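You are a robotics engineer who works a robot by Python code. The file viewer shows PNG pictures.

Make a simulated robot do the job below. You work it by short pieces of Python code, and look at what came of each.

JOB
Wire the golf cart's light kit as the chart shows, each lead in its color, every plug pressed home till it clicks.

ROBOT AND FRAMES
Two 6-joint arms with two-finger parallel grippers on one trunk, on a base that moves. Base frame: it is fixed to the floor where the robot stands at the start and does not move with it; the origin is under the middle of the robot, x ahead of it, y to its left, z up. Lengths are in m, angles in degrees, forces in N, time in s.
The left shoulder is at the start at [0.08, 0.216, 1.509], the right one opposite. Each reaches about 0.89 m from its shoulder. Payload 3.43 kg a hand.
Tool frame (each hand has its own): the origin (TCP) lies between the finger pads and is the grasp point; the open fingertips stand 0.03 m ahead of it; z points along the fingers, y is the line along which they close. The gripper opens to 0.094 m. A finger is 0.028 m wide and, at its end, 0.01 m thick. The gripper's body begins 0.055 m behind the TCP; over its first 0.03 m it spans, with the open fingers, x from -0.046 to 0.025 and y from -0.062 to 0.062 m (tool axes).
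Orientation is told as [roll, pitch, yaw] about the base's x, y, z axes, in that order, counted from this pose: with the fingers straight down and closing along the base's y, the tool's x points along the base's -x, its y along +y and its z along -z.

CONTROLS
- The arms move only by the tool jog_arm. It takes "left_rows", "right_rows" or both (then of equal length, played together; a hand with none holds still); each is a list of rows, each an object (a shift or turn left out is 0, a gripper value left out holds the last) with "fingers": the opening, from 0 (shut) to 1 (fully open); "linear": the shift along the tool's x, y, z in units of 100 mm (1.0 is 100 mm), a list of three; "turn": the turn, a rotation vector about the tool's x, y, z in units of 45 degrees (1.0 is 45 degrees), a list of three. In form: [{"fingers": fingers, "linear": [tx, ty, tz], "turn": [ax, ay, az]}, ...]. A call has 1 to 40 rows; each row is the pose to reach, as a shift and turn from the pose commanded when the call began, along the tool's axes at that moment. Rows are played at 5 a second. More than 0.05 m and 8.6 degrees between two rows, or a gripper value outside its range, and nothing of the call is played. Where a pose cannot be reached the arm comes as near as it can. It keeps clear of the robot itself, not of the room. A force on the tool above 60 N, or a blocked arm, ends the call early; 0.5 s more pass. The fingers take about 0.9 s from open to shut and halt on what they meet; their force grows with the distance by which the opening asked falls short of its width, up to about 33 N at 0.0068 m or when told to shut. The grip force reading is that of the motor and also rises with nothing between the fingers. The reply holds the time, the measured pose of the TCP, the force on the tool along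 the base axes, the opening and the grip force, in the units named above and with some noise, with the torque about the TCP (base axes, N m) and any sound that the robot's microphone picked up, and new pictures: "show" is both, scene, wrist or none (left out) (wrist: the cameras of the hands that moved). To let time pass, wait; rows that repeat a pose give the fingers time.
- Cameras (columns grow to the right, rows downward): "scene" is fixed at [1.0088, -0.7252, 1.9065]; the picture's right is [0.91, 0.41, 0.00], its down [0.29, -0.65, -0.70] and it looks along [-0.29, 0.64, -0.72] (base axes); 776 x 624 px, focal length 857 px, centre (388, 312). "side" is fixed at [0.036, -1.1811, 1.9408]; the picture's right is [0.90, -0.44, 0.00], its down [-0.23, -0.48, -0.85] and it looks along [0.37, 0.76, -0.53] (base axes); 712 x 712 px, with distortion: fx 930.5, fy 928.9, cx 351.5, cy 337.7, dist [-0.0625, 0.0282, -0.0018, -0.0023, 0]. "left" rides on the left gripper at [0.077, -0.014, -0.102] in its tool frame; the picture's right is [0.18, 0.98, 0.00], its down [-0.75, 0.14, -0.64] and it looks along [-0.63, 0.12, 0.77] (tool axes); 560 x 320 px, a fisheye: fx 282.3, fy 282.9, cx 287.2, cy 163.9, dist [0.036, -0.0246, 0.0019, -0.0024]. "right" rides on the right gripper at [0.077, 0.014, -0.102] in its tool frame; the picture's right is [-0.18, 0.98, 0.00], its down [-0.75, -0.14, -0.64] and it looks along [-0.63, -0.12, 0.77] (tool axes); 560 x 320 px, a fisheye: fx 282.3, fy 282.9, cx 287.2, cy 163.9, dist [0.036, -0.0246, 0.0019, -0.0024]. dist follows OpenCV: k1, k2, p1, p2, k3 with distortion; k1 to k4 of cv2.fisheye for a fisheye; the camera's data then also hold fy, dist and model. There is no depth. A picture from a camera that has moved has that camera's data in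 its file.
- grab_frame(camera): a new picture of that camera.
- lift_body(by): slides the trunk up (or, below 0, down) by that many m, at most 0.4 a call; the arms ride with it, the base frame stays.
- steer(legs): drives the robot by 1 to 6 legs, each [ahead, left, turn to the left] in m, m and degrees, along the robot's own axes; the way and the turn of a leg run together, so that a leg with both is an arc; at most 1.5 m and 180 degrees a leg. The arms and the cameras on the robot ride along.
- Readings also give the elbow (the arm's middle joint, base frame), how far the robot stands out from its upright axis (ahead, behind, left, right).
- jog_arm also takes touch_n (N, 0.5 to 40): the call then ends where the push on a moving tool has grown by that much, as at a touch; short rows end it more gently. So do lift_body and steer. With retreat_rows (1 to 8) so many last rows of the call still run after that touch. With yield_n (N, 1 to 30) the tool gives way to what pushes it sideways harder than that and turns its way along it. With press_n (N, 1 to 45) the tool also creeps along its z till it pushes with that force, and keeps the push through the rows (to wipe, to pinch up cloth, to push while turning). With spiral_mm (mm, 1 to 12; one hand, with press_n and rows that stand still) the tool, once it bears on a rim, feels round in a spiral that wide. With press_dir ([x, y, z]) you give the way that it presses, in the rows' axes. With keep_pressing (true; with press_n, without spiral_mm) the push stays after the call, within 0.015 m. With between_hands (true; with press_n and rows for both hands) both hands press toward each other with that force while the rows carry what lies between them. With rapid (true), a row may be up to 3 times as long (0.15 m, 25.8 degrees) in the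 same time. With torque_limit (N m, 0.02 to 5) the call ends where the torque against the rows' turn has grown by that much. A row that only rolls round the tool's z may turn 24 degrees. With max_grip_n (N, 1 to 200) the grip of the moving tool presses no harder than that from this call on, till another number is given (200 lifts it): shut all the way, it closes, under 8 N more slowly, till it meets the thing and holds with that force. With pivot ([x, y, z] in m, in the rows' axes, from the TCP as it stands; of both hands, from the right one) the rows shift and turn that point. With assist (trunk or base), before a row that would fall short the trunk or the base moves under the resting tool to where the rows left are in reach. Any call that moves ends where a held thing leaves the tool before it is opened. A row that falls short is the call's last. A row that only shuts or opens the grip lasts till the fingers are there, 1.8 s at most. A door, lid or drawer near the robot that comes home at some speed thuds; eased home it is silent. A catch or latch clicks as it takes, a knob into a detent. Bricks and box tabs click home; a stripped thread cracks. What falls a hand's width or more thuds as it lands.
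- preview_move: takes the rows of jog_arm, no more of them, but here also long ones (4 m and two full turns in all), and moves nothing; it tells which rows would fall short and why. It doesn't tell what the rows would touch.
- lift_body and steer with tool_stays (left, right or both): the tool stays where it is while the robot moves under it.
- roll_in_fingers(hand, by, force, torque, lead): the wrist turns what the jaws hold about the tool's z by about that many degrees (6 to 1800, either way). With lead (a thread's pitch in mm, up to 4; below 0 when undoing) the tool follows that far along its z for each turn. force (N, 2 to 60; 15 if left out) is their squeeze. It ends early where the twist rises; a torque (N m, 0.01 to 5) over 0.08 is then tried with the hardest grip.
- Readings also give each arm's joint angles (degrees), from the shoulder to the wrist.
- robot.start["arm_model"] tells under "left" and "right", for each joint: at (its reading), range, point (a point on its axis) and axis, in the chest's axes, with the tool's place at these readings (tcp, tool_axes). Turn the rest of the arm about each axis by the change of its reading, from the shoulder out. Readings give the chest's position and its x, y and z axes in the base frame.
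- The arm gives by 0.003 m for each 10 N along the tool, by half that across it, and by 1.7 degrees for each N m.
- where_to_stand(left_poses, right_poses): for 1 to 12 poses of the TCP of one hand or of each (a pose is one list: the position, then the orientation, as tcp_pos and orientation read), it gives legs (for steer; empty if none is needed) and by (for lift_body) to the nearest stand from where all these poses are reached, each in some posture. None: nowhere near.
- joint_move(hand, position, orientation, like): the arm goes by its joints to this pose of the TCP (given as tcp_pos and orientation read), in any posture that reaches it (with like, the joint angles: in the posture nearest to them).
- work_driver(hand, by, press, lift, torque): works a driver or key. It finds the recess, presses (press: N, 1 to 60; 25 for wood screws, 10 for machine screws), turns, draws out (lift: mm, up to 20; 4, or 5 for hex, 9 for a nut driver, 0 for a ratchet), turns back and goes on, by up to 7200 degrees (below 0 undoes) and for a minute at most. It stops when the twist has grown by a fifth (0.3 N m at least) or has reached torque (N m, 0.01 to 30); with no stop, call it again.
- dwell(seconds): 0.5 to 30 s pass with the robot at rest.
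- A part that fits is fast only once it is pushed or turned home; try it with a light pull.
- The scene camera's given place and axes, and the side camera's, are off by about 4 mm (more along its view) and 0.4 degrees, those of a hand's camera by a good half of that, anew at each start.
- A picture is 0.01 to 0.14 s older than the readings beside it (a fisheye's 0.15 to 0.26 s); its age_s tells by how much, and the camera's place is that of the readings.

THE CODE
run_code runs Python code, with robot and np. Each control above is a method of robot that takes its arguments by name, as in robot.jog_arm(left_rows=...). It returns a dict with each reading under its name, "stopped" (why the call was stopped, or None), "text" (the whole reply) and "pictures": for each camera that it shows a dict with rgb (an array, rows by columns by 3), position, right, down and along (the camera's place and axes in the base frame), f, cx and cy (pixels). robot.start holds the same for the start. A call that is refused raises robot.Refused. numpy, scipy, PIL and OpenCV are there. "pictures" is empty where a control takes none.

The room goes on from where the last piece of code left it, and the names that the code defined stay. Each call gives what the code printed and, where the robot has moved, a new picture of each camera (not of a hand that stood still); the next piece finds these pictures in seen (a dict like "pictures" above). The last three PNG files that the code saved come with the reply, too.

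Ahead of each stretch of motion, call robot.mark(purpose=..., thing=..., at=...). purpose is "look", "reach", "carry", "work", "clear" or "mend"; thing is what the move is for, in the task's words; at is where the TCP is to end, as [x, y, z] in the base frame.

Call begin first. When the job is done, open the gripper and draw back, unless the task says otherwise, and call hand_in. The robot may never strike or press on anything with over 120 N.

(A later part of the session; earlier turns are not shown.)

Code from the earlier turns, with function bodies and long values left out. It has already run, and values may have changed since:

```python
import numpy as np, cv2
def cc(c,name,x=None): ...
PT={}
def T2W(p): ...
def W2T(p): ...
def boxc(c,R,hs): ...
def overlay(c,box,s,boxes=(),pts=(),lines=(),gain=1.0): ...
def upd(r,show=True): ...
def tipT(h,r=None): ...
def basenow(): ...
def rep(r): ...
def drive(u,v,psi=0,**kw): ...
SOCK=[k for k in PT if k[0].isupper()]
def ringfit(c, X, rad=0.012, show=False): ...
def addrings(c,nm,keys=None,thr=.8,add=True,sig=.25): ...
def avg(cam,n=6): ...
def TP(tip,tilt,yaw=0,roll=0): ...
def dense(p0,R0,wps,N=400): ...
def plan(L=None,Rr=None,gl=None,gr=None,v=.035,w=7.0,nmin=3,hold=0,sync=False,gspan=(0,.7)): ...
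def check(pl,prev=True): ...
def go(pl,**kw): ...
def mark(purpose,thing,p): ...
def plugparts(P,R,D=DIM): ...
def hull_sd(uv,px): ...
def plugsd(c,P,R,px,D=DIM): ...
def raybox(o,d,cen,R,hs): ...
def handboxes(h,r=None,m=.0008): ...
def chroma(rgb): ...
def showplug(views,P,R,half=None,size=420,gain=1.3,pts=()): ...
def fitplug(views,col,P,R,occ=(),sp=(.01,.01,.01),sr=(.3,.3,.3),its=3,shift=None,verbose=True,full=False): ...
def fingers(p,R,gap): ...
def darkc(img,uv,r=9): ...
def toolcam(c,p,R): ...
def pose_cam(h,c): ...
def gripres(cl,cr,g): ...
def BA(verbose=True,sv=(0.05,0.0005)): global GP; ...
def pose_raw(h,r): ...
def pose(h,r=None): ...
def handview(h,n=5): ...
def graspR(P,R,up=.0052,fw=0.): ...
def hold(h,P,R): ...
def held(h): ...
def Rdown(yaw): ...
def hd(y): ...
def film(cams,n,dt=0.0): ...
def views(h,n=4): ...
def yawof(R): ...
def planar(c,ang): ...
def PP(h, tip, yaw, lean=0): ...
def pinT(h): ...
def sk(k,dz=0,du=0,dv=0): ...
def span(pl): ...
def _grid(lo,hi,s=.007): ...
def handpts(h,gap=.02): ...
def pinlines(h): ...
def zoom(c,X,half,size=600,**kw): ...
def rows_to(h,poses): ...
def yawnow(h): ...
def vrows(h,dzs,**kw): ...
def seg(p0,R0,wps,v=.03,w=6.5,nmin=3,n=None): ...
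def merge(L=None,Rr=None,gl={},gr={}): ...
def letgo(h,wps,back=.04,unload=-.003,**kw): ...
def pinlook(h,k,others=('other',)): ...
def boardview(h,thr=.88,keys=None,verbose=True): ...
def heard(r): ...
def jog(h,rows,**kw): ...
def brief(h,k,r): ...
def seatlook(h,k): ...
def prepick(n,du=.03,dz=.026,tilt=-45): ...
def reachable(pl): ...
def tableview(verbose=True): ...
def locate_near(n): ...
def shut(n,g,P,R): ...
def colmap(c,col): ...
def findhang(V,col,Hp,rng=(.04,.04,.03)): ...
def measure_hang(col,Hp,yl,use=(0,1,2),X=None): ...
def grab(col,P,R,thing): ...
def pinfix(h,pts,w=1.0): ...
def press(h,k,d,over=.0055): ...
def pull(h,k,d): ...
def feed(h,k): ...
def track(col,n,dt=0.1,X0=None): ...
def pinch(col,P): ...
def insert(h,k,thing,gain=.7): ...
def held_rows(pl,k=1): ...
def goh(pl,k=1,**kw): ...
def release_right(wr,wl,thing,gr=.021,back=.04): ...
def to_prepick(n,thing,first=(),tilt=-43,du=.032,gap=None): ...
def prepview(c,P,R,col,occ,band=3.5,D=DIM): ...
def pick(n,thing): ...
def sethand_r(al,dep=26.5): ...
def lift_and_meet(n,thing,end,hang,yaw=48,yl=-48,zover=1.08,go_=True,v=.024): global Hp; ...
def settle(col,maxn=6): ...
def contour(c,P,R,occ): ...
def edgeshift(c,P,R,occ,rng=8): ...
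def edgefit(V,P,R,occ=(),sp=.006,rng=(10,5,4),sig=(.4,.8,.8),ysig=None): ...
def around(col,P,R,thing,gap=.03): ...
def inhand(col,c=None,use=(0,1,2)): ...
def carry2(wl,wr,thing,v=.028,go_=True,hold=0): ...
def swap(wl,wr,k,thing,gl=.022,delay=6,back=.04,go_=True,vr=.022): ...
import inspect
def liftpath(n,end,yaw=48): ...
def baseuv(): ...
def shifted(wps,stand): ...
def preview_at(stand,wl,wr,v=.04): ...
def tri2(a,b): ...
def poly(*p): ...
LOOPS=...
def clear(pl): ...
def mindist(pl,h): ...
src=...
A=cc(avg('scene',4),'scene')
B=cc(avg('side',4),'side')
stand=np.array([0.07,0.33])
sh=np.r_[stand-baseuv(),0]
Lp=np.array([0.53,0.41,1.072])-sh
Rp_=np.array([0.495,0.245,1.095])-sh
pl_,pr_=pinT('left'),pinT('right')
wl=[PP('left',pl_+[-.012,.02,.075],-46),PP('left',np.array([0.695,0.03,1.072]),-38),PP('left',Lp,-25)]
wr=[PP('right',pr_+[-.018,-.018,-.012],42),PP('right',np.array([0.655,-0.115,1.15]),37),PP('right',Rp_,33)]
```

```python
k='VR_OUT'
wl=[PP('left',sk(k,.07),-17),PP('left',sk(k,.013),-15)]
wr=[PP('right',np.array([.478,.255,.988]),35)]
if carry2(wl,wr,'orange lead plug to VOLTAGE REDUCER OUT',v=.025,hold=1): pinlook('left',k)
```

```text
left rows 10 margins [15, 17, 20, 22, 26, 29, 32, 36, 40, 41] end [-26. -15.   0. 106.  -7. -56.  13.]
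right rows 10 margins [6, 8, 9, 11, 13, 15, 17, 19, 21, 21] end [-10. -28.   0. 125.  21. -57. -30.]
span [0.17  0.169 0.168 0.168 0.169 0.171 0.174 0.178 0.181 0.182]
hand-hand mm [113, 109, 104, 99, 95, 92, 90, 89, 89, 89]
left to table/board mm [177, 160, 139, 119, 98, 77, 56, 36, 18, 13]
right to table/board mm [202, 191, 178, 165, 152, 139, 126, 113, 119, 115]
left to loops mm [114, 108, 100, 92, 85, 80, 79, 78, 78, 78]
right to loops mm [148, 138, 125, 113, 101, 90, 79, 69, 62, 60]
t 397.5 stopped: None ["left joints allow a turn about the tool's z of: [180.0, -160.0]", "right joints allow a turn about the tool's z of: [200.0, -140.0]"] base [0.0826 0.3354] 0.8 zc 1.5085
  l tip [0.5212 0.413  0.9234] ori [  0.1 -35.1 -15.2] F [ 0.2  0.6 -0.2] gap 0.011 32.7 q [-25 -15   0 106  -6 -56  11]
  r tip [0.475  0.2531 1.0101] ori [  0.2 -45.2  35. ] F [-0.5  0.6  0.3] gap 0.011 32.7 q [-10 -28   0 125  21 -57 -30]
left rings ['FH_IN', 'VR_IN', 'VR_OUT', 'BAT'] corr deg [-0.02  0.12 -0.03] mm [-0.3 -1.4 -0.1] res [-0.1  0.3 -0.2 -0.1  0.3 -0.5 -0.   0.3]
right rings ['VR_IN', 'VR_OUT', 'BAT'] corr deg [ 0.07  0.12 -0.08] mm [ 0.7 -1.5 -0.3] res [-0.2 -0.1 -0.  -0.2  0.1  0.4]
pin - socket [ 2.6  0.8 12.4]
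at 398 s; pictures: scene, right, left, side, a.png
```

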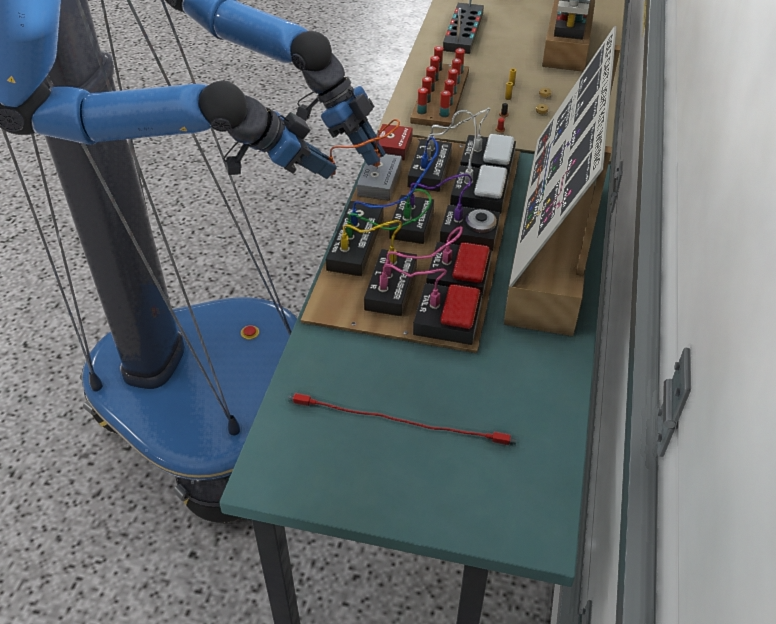

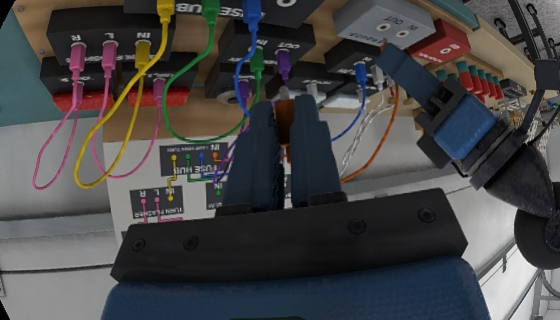

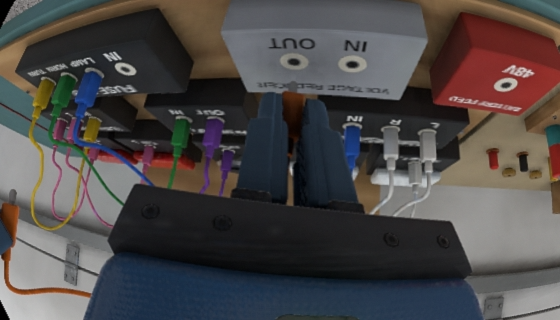

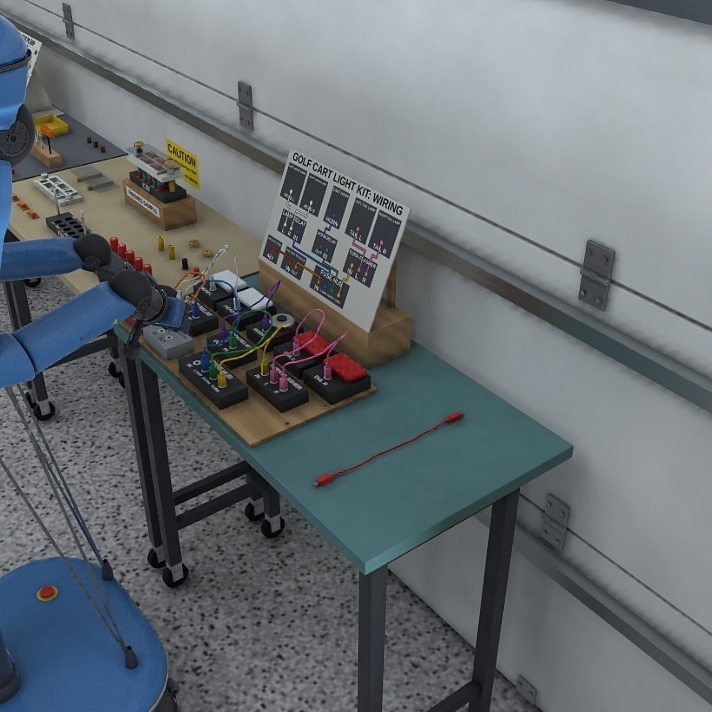

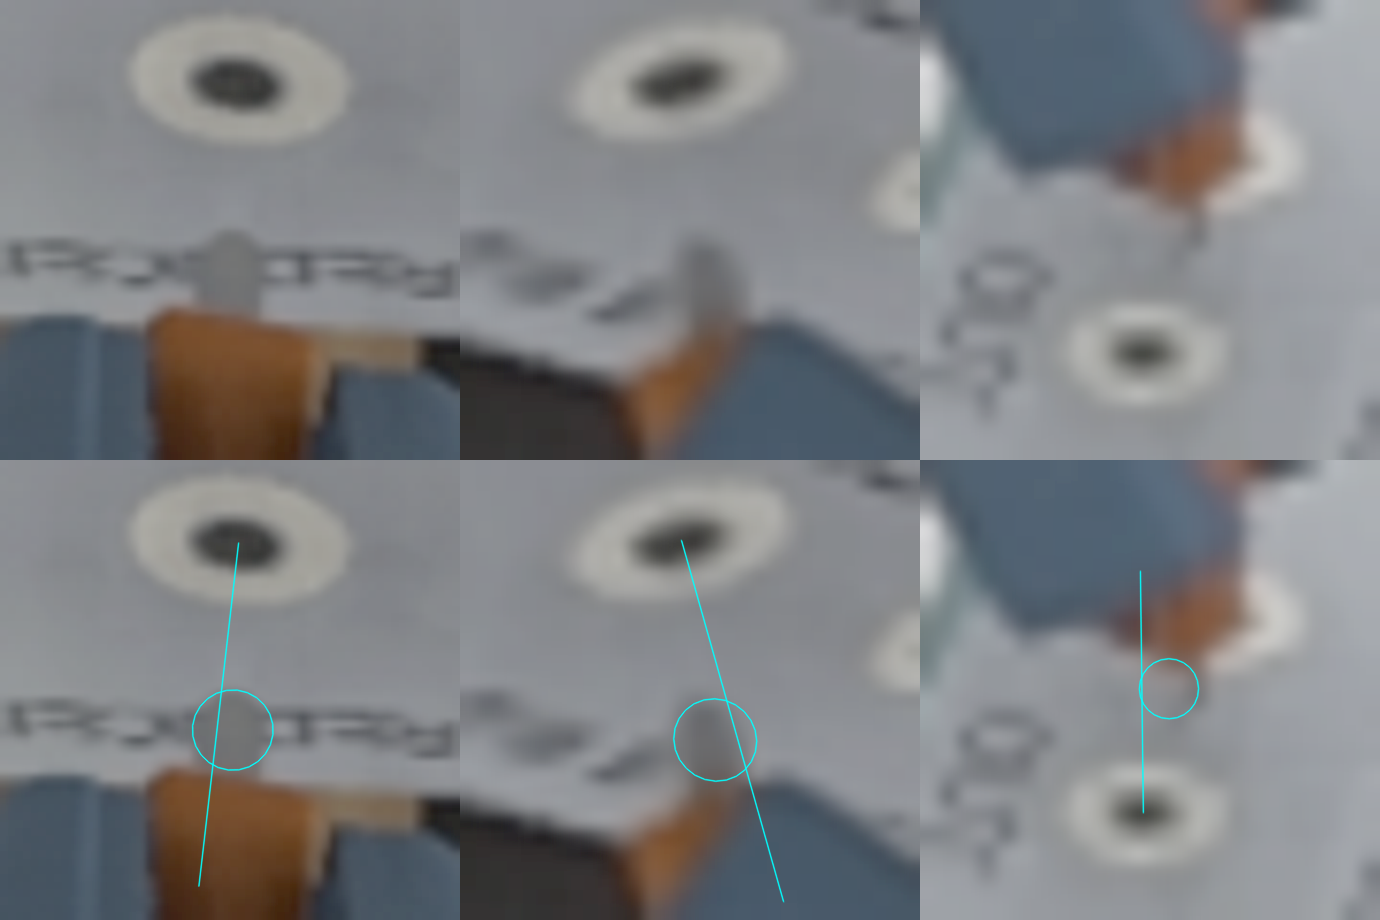

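```python
pinfix('left',{0:(230,269),1:(708,275),2:(1175,232)})
print((pinT('left')-sk(k))*1e3)
ok=insert('left',k,'orange lead plug into VOLTAGE REDUCER OUT',gain=.8)
print(ok); seatlook('left',k)
```

```text
pin fix mm [-0.2  0.   0.7] [array([ 0.2, -0.1]), array([-0.1,  0.2]), array([-0.1,  0.1])]
[ 3.1844  0.6306 11.9627]
t 398.5 pin-socket [ 0.2 -0.4  5.3] F [0.  1.2 0.5] []  gap 0.011
t 399.9 pin-socket [-0.1 -0.2 -2.8] F [0.8 3.1 4.1] []  gap 0.011
t 401.5 pin-socket [-0.1 -0.2 -9.6] F [-4.1  4.5 14.6] ['heard: snap']  gap 0.011
t 402.4 pin-socket [-0.2 -0.2 -9.6] F [-0.4 -1.5 -8.2] []  gap 0.011
HOLDS
True
box (255, 68, 325, 138) scale 6.571428571428571
box (365, 15, 399, 49) scale 13.529411764705882
box (362, 159, 386, 183) scale 19.166666666666668
at 402 s; pictures: scene, left, side, a.png
```

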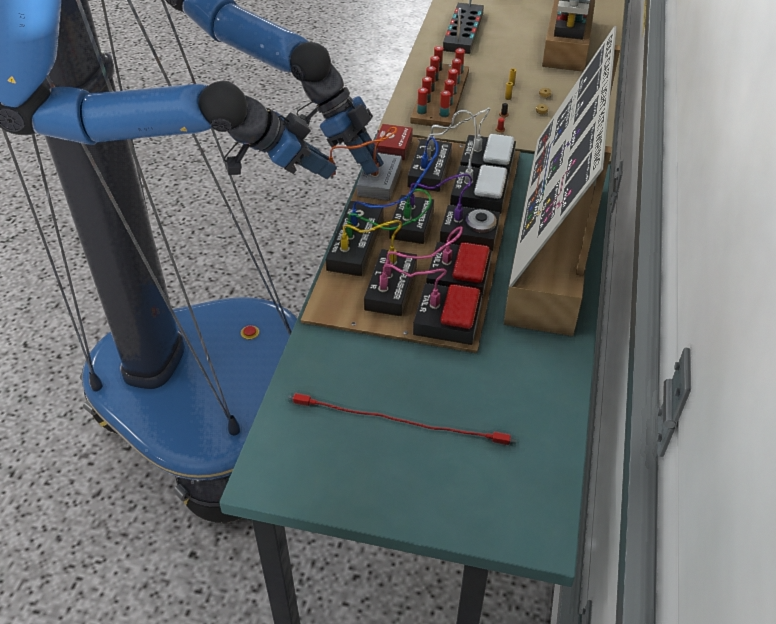

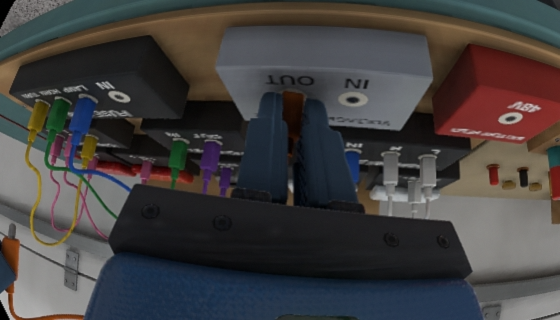

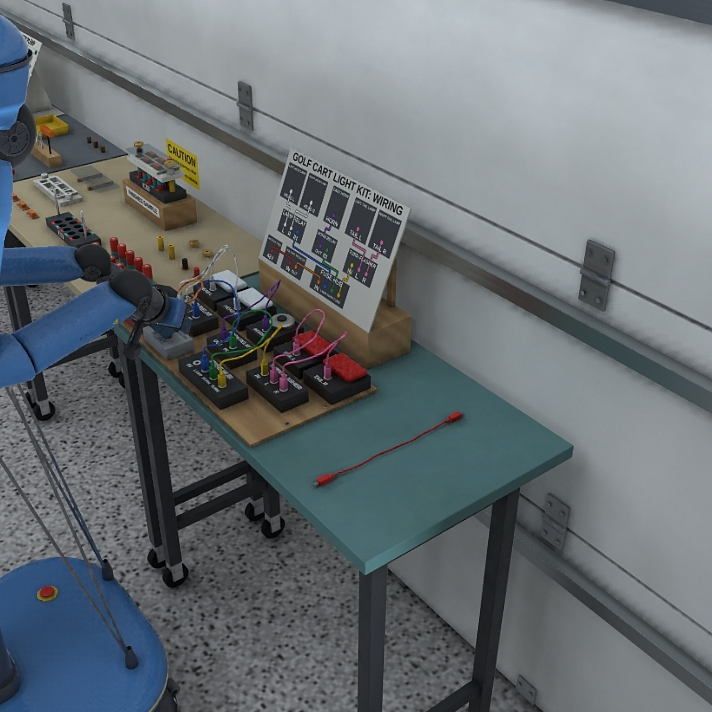

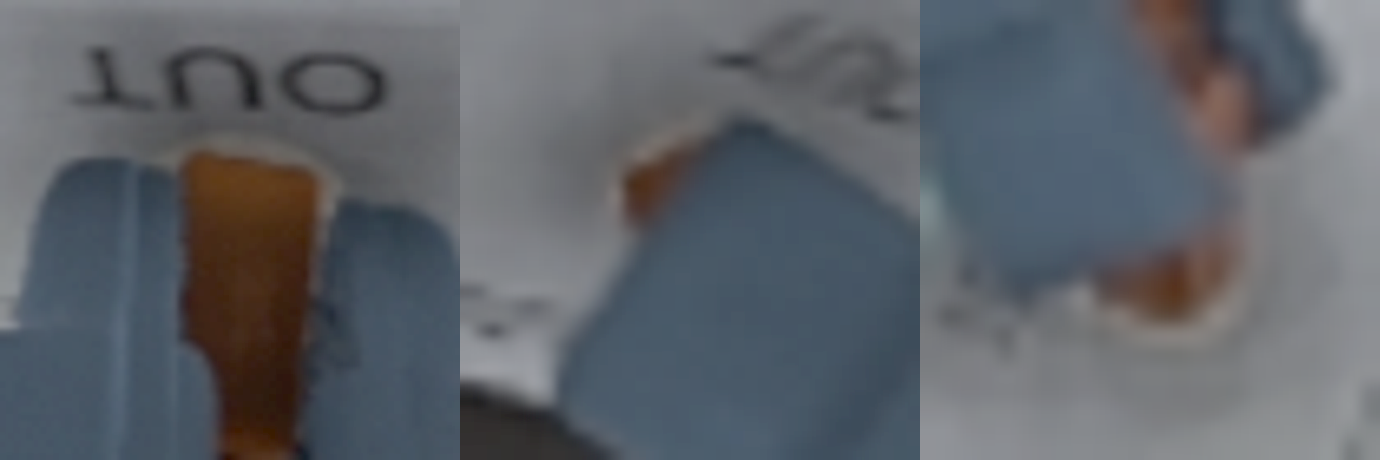

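```python
k='FH_IN'
wl=[TP([0.492,0.445,0.968],35,-30),TP([0.518,0.482,0.995],35,-50)]
wr=[PP('right',sk(k,.085,-.016,-.008),16),PP('right',sk(k,.05,-.002,0),6),PP('right',sk(k,.012),4)]
swap(wl,wr,k,'orange lead plug to FUSE HUB IN',delay=5,gl=.022)
```

```text
<string>:15: RuntimeWarning: overflow encountered in scalar multiply
<string>:15: RuntimeWarning: overflow encountered in scalar subtract
<string>:15: RuntimeWarning: invalid value encountered in scalar divide
Traceback (most recent call last):
  File "code158", line 4, in <module>
    swap(wl,wr,k,'orange lead plug to FUSE HUB IN',delay=5,gl=.022)
    ~~~~^^^^^^^^^^^^^^^^^^^^^^^^^^^^^^^^^^^^^^^^^^^^^^^^^^^^^^^^^^^
  File "code79", line 3, in swap
    HELD['left']=None; handview('right',2); boardview('right',verbose=False)
                                            ~~~~~~~~~^^^^^^^^^^^^^^^^^^^^^^^
  File "code37", line 11, in boardview
    s=least_squares(res,x,x_scale=1e-3,loss='soft_l1'); x=s.x
ValueError: Residuals are not finite in the initial point.
at 402 s; pictures: none, as the robot has not moved
```

```python
src=src.replace("C=np.nan_to_num(C)","C=np.nan_to_num(C,nan=0,posinf=0,neginf=0); C[np.abs(C)>1.001]=0")
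src=src.replace("I=np.maximum(I,np.float32(np.median(I)))","I=np.maximum(I,np.float32(np.median(I)))*np.float32(.95)+I*np.float32(.05)")
exec(src)
swap(wl,wr,k,'orange lead plug to FUSE HUB IN',delay=5,gl=.022)
```

```text
left rows 15 margins [45, 45, 45, 43, 38, 33, 30, 28, 27, 27, 28, 29, 30, 30, 30] end [  6. -13.   0. 117.  29. -84. -55.]
right rows 15 margins [21, 21, 21, 21, 21, 21, 21, 23, 25, 27, 32, 36, 40, 43, 44] end [-40. -18.   0. 103. -33. -51.  50.]
hand-hand mm [96, 96, 96, 95, 95, 103, 111, 108, 106, 108, 117, 128, 129, 127, 127]
left to table/board mm [1, 1, 1, 7, 23, 45, 57, 66, 76, 84, 91, 96, 97, 97, 97]
right to table/board mm [115, 115, 115, 115, 115, 115, 97, 94, 88, 81, 66, 49, 31, 17, 12]
left to loops mm [73, 73, 73, 78, 90, 95, 95, 96, 96, 92, 87, 83, 82, 82, 82]
right to loops mm [60, 60, 60, 60, 60, 59, 55, 50, 46, 40, 33, 22, 17, 17, 17]
t 405.9 stopped: None ["left joints allow a turn about the tool's z of: [110.0, -220.0]", "right joints allow a turn about the tool's z of: [120.0, -220.0]"] base [0.0826 0.3354] 0.8 zc 1.5101
  l tip [0.5166 0.4837 0.9969] ori [  0.3 -35.6 -50.1] F [-1.2  0.2 -0.5] gap 0.0222 0.0 q [  7 -12   0 117  29 -84 -55]
  r tip [0.513  0.2867 0.9233] ori [ -0.6 -45.2   4.1] F [0.4 0.1 0.6] gap 0.011 32.9 q [-39 -17   0 102 -33 -51  49]
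right rings ['FH_IN', 'VR_IN'] corr deg [ 0.03 -0.01 -0.  ] mm [0.1 0.  0.7] res [-0.  0.  0. -0.]
left rings ['FH_IN'] corr deg [-0.01  0.05  0.01] mm [-0.5 -0.2  0.1] res [-0. -0.]
pin - socket [ 0.6 -1.4 13.4]
at 406 s; pictures: scene, right, left, side, a.png
```

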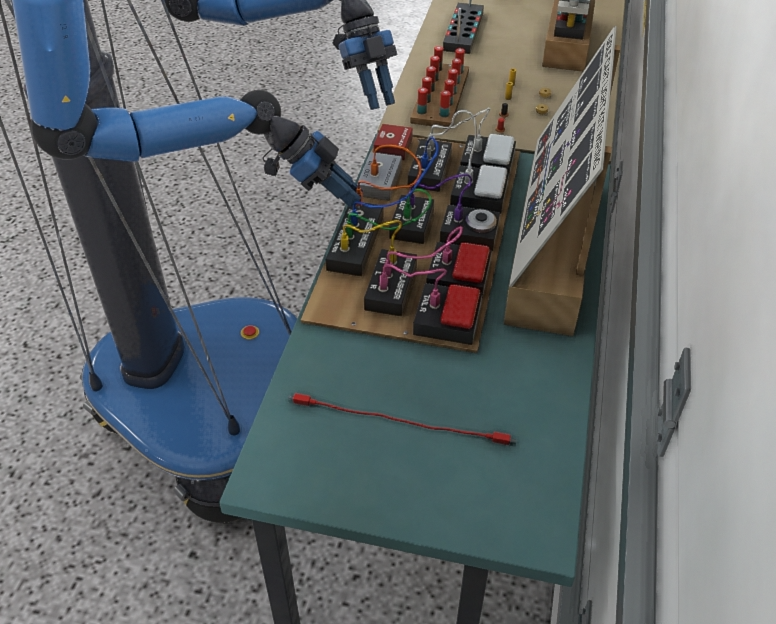

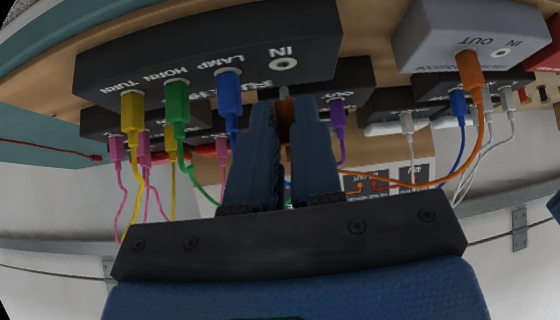

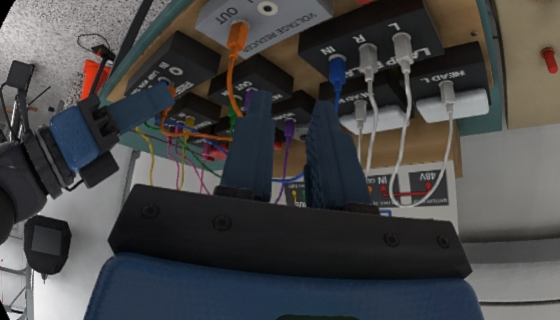

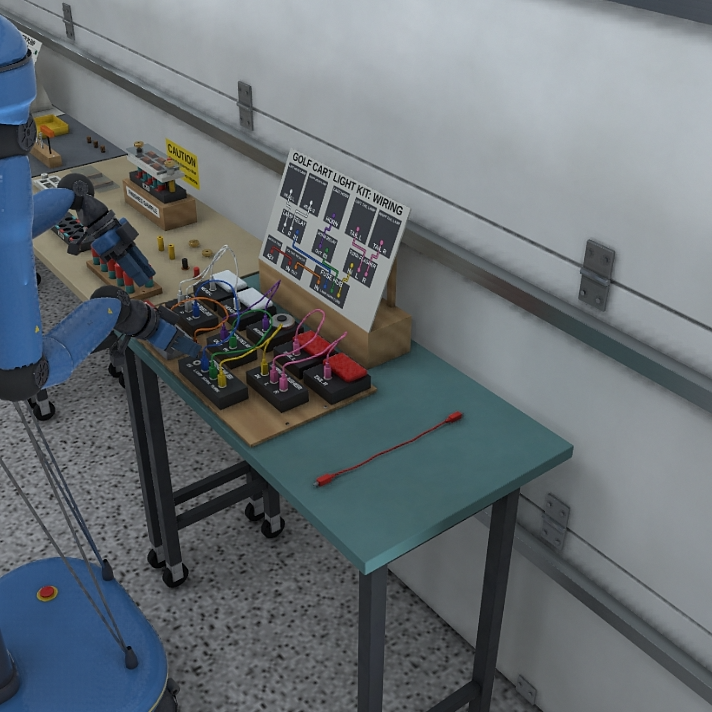

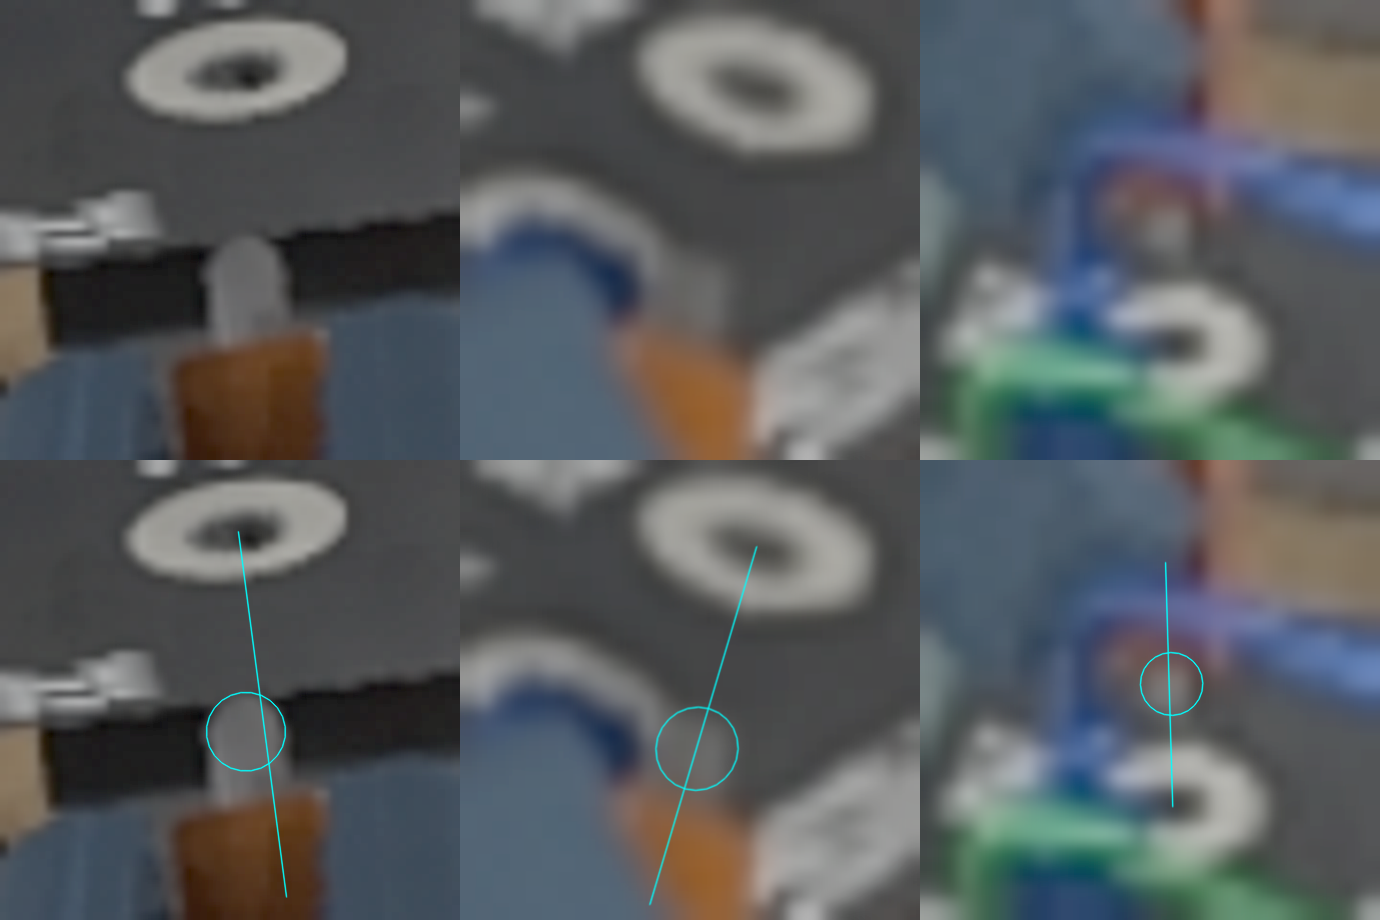

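```python
pinfix('right',{0:(246,274),1:(692,289),2:(1168,228)})
print((pinT('right')-sk(k))*1e3)
ok=insert('right',k,'orange lead plug into FUSE HUB IN',gain=.8)
print(ok); seatlook('right',k)
```

```text
pin fix mm [ 0.1 -0.2 -0.1] [array([-0.5, -0.3]), array([ 0., -0.]), array([ 0.1, -0.2])]
[ 0.4989 -1.686  13.4579]
t 406.9 pin-socket [-0.4 -0.5  3.4] F [-0.3  0.3  0.1] []  gap 0.011
t 408.2 pin-socket [ 0.8  0.3 -2.6] F [-0.8 -0.4  1.5] []  gap 0.011
t 409.6 pin-socket [-0.6  0.3 -9.8] F [ 0.3 -2.5 14.2] ['heard: snap']  gap 0.011
t 410.5 pin-socket [  0.1   0.1 -10.5] F [ 0.1  0.9 -6.1] []  gap 0.011
HOLDS
True
box (250, 77, 318, 145) scale 6.764705882352941
box (157, 58, 189, 90) scale 14.375
box (346, 198, 370, 222) scale 19.166666666666668
at 411 s; pictures: scene, right, side, a.png
```

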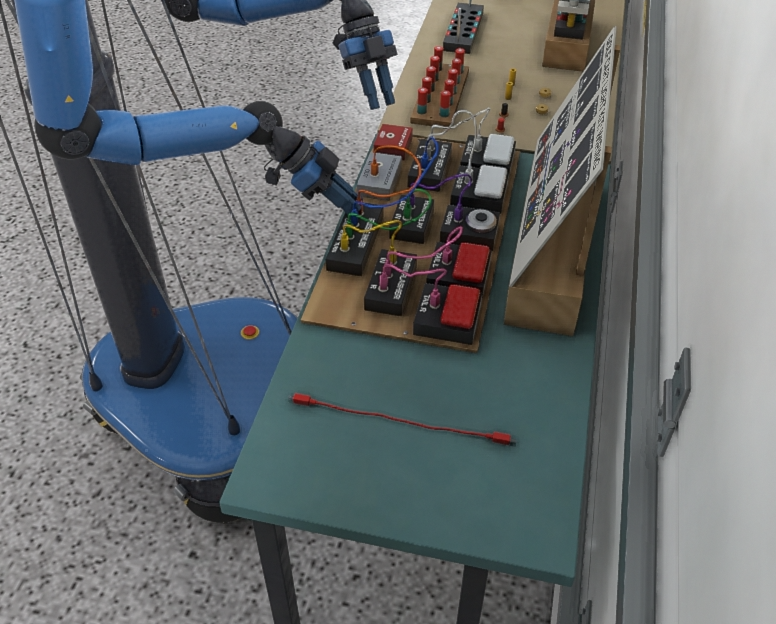

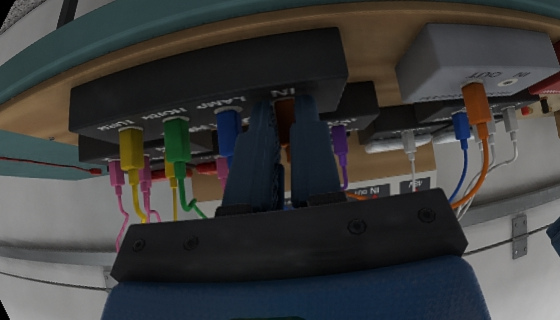

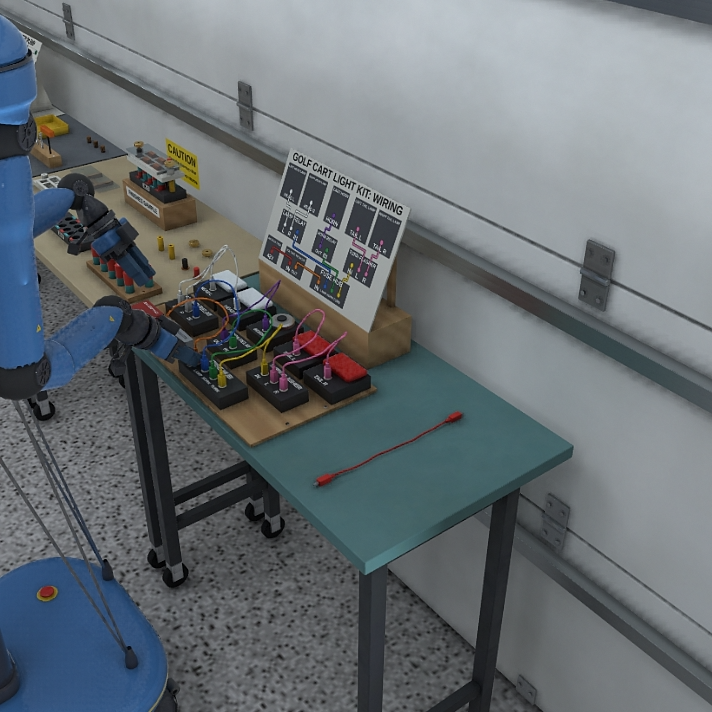

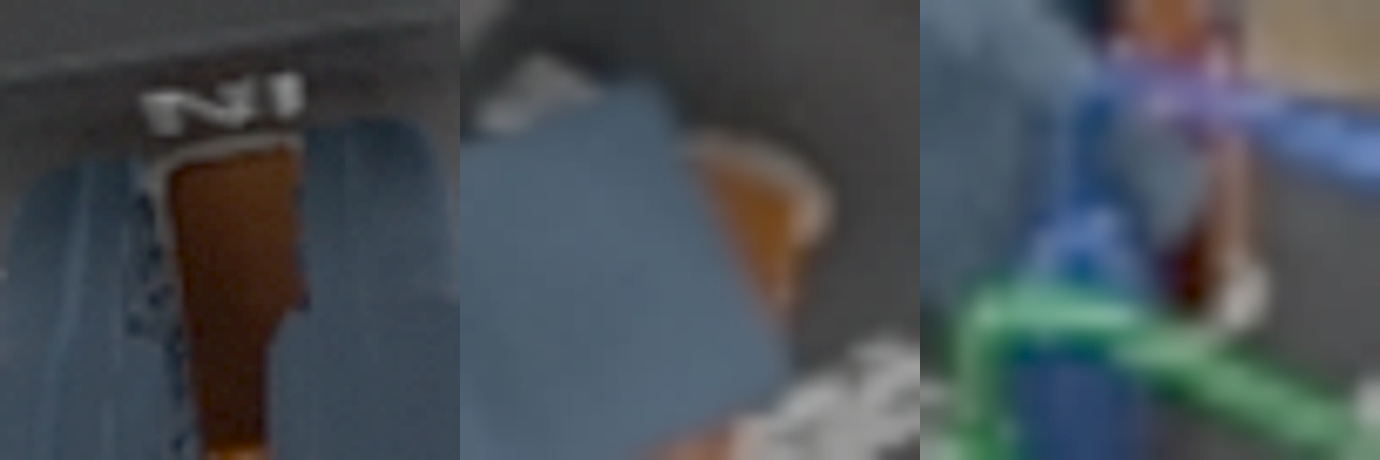

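```python
LOOPS.append(poly([.515,.288,.9],[.52,.289,.945],[.58,.295,.95],[.61,.32,.985],[.58,.375,1.0],[.53,.405,.98],[.515,.41,.94],[.515,.41,.9]))
stand=np.array([0.16,0.10]); sh=np.r_[stand-baseuv(),0]; print(sh)
ok=release_right([TP([0.456,0.262,0.975],38,5),TP([0.462,0.16,0.986],26,3)],[TP([0.523,0.48,1.05],35,-49),TP([0.558,0.462,1.092],35,-48)],'orange lead plug in FUSE HUB IN',gr=.021)
if ok:
    mark('reach','red lead',pose('right')[0]+T2W(sh))
    r=drive(*stand)
```

```text
[ 0.0772 -0.2355  0.    ]
left rows 12 margins [29, 28, 26, 25, 23, 22, 21, 20, 19, 18, 17, 17] end [  1.  -3.   0. 125.  26. -97. -41.]
right rows 12 margins [49, 49, 49, 47, 42, 36, 29, 23, 21, 19, 19, 19] end [ -9. -25.   0. 128.  -3. -76.   7.]
hand-hand mm [131, 133, 137, 141, 147, 155, 167, 184, 204, 225, 243, 249]
left to table/board mm [102, 110, 122, 133, 144, 155, 165, 174, 182, 189, 193, 194]
right to table/board mm [-1, -1, -1, 4, 21, 64, 123, 366, 368, 141, 141, 141]
left to loops mm [65, 68, 74, 81, 88, 96, 101, 105, 108, 111, 113, 114]
right to loops mm [3, 3, 3, 3, 19, 35, 56, 65, 69, 68, 66, 65]
t 413.3 stopped: None ["left joints allow a turn about the tool's z of: [130.0, -210.0]", "right joints allow a turn about the tool's z of: [160.0, -170.0]"] base [0.0827 0.3354] 0.8 zc 1.5087
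  l tip [0.5589 0.4619 1.0937] ori [  0.1 -34.7 -48. ] F [-0.3  0.4 -0.5] gap 0.0222 0.0 q [  1  -2   0 124  26 -98 -40]
  r tip [0.461  0.1617 0.9877] ori [  0.2 -26.5   3.2] F [0.1 0.5 0.2] gap 0.0212 0.0 q [ -9 -25   0 128  -3 -76   6]
t 415.3 stopped: None [] base [0.1526 0.103 ] 0.1 zc 1.5086
  l tip [0.6339 0.2312 1.0927] ori [  0.  -34.9 -48.4] F [-0.5  0.3  0.1] gap 0.0222 0.0 q [  1  -2   0 124  26 -98 -40]
  r tip [ 0.5337 -0.0684  0.9889] ori [ -0.4 -26.8   2.7] F [0.4 0.9 0.5] gap 0.0212 0.1 q [ -9 -25   0 128  -3 -76   7]
at 415 s; pictures: scene, right, left, side
```

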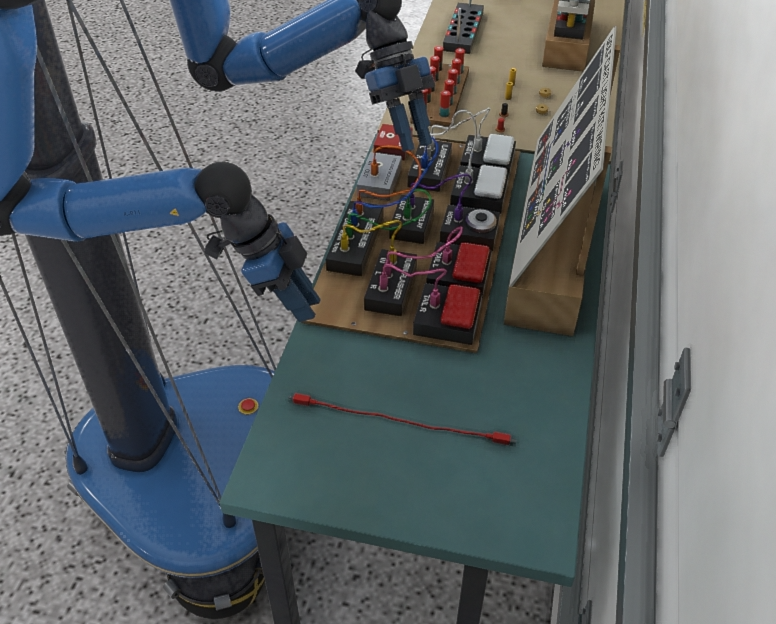

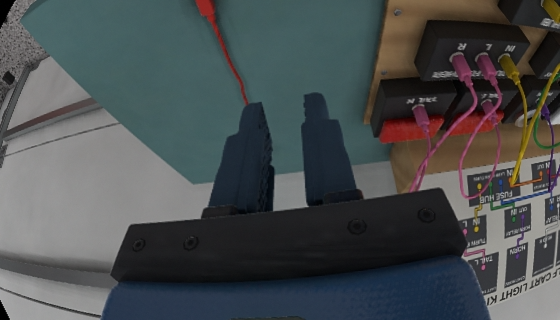

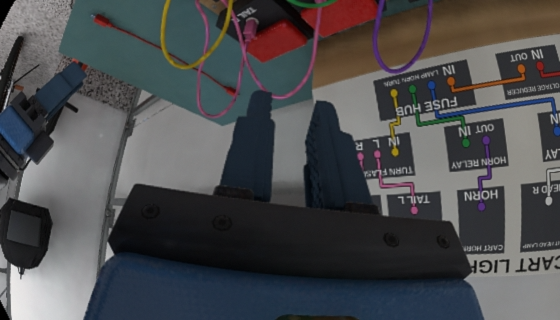

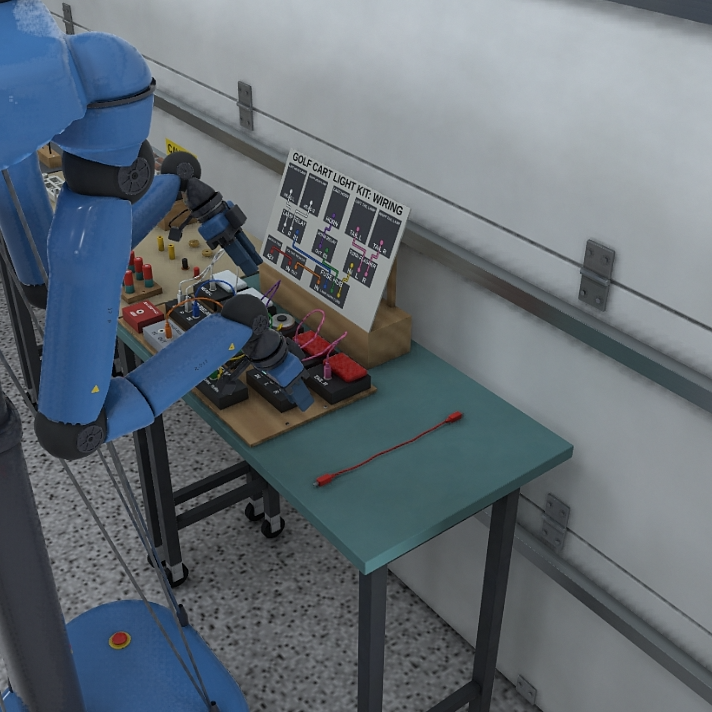

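```python
to_prepick('red','red lead',first=[TP([.575,-.105,.974],12,1)])
```

```text
right rows 14 margins [19, 21, 24, 18, 13, 9, 6, 4, 2, 1, 1, 2, 4, 4] end [   3.   30.    0.   37.   -1. -110.   -1.]
hand-hand mm [249, 252, 259, 264, 271, 278, 283, 285, 288, 291, 295, 299, 303, 304]
right to table/board mm [131, 129, 124, 118, 110, 100, 89, 78, 67, 56, 44, 33, 26, 23]
right to loops mm [165, 170, 174, 171, 156, 145, 141, 139, 136, 132, 129, 130, 132, 133]
t 418.4 stopped: None ["right joints allow a turn about the tool's z of: [170.0, -170.0]"] base [0.1489 0.1069] -0.2 zc 1.5089
  l tip [0.6351 0.227  1.0927] ori [  0.1 -34.6 -48.5] F [ 0.1 -0.2 -0.5] gap 0.0222 0.1 q [  1  -2   0 124  26 -98 -40]
  r tip [ 0.5652 -0.1373  0.8835] ori [ 0.4 43.3 -1.1] F [ 0.1 -0.6 -0.3] gap 0.0212 0.1 q [   4   32    0   34   -1 -109   -2]
plugs ['red'] corr mm [ 2.5 -0.8 -0.5] res [-0.1  0.2]
plug [ 0.5316 -0.1336  0.8572] yaw -0.3 tip [ 0.5687 -0.1381  0.8833]
at 418 s; pictures: scene, right, left, side, b.png
```

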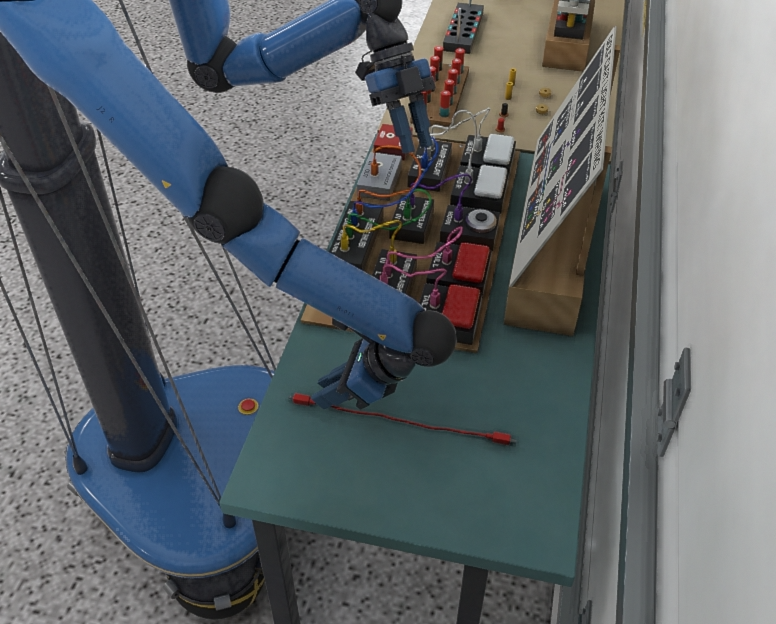

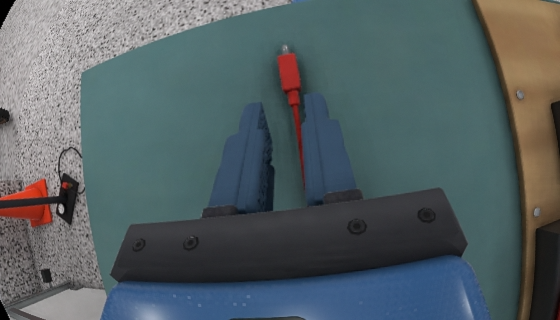

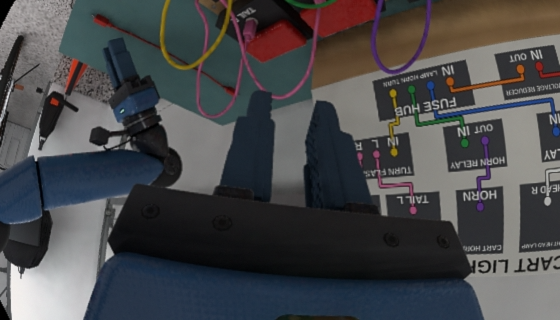

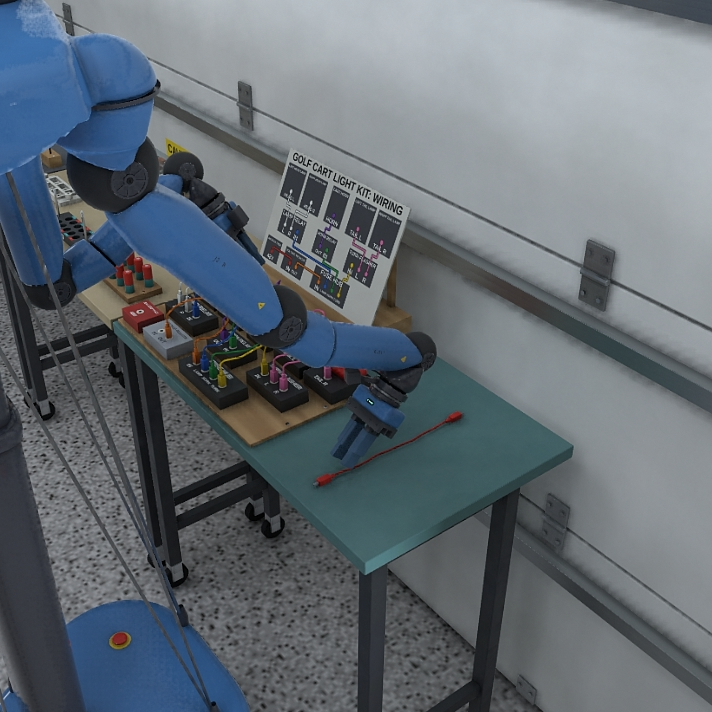

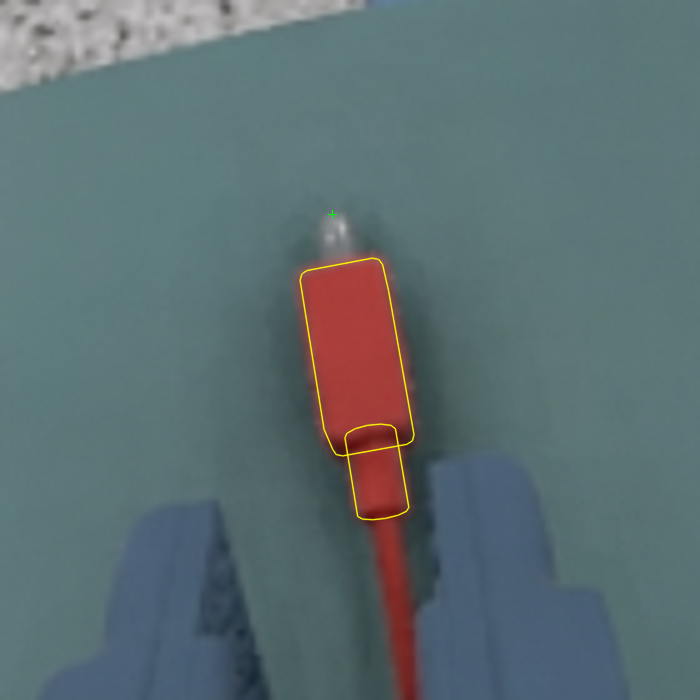

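```python
if pick('red','red lead'):
    LDV=0.
    print(lift_and_meet('red','red lead',[.70,-.145,1.205],.225,yaw=46,zover=1.085,go_=False))
```

```text
plugs ['red'] corr mm [ 2.5 -0.8 -0.5] res [-0.1  0.2]
plug [ 0.5316 -0.1336  0.8572] tip [ 0.5687 -0.1381  0.8833]
plugs ['red'] corr mm [-0.1 -0.4  0.1] res [-0. -0.]
left to go mm [ 3.1 -0.4 -0.3] F [-0.9 -0.8  0. ] None
in hand right [-3.7 -0.4 34.2] axis [ 0.7049 -0.0013  0.7093] tip [11.8 -0.4 49.9]
gap 0.0112 32.8 F [-0.   0.9  0.1] tip [ 0.5304 -0.1333  0.8628]
left rows 30 margins [17, 17, 17, 17, 17, 17, 17, 17, 17, 17, 17, 17, 17, 17, 17, 17, 18, 20, 22, 24, 26, 27, 29, 32, 35, 40, 45, 50, 53, 53] end [-39.  20.   0.  75.   6. -61. -10.]
right rows 30 margins [6, 5, 4, 3, 3, 3, 4, 5, 6, 8, 10, 12, 14, 15, 16, 17, 17, 18, 18, 16, 13, 10, 8, 7, 6, 5, 5, 5, 5, 5] end [  23.   17.    0.  119.   45. -109.  -44.]
hand-hand mm [305, 303, 300, 296, 291, 288, 285, 284, 284, 285, 286, 287, 289, 292, 297, 298, 290, 274, 254, 229, 205, 186, 157, 131, 111, 103, 102, 105, 107, 109]
left to table/board mm [195, 195, 195, 195, 195, 195, 195, 195, 195, 195, 195, 195, 195, 195, 195, 195, 195, 195, 194, 193, 192, 190, 187, 189, 210, 189, 164, 141, 126, 120]
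right to table/board mm [2, 6, 12, 21, 31, 43, 56, 69, 84, 99, 115, 131, 145, 158, 170, 183, 197, 211, 225, 245, 269, 291, 309, 321, 329, 331, 331, 331, 331, 331]
left to loops mm [59, 59, 59, 59, 59, 59, 59, 59, 59, 59, 59, 59, 59, 59, 59, 60, 63, 76, 66, 66, 75, 89, 78, 73, 72, 73, 72, 63, 56, 54]
right to loops mm [143, 140, 138, 136, 135, 135, 137, 137, 137, 141, 149, 159, 171, 173, 176, 180, 185, 191, 199, 208, 219, 231, 241, 249, 254, 256, 256, 256, 256, 256]
True
at 422 s; pictures: scene, right, side, a.png
```

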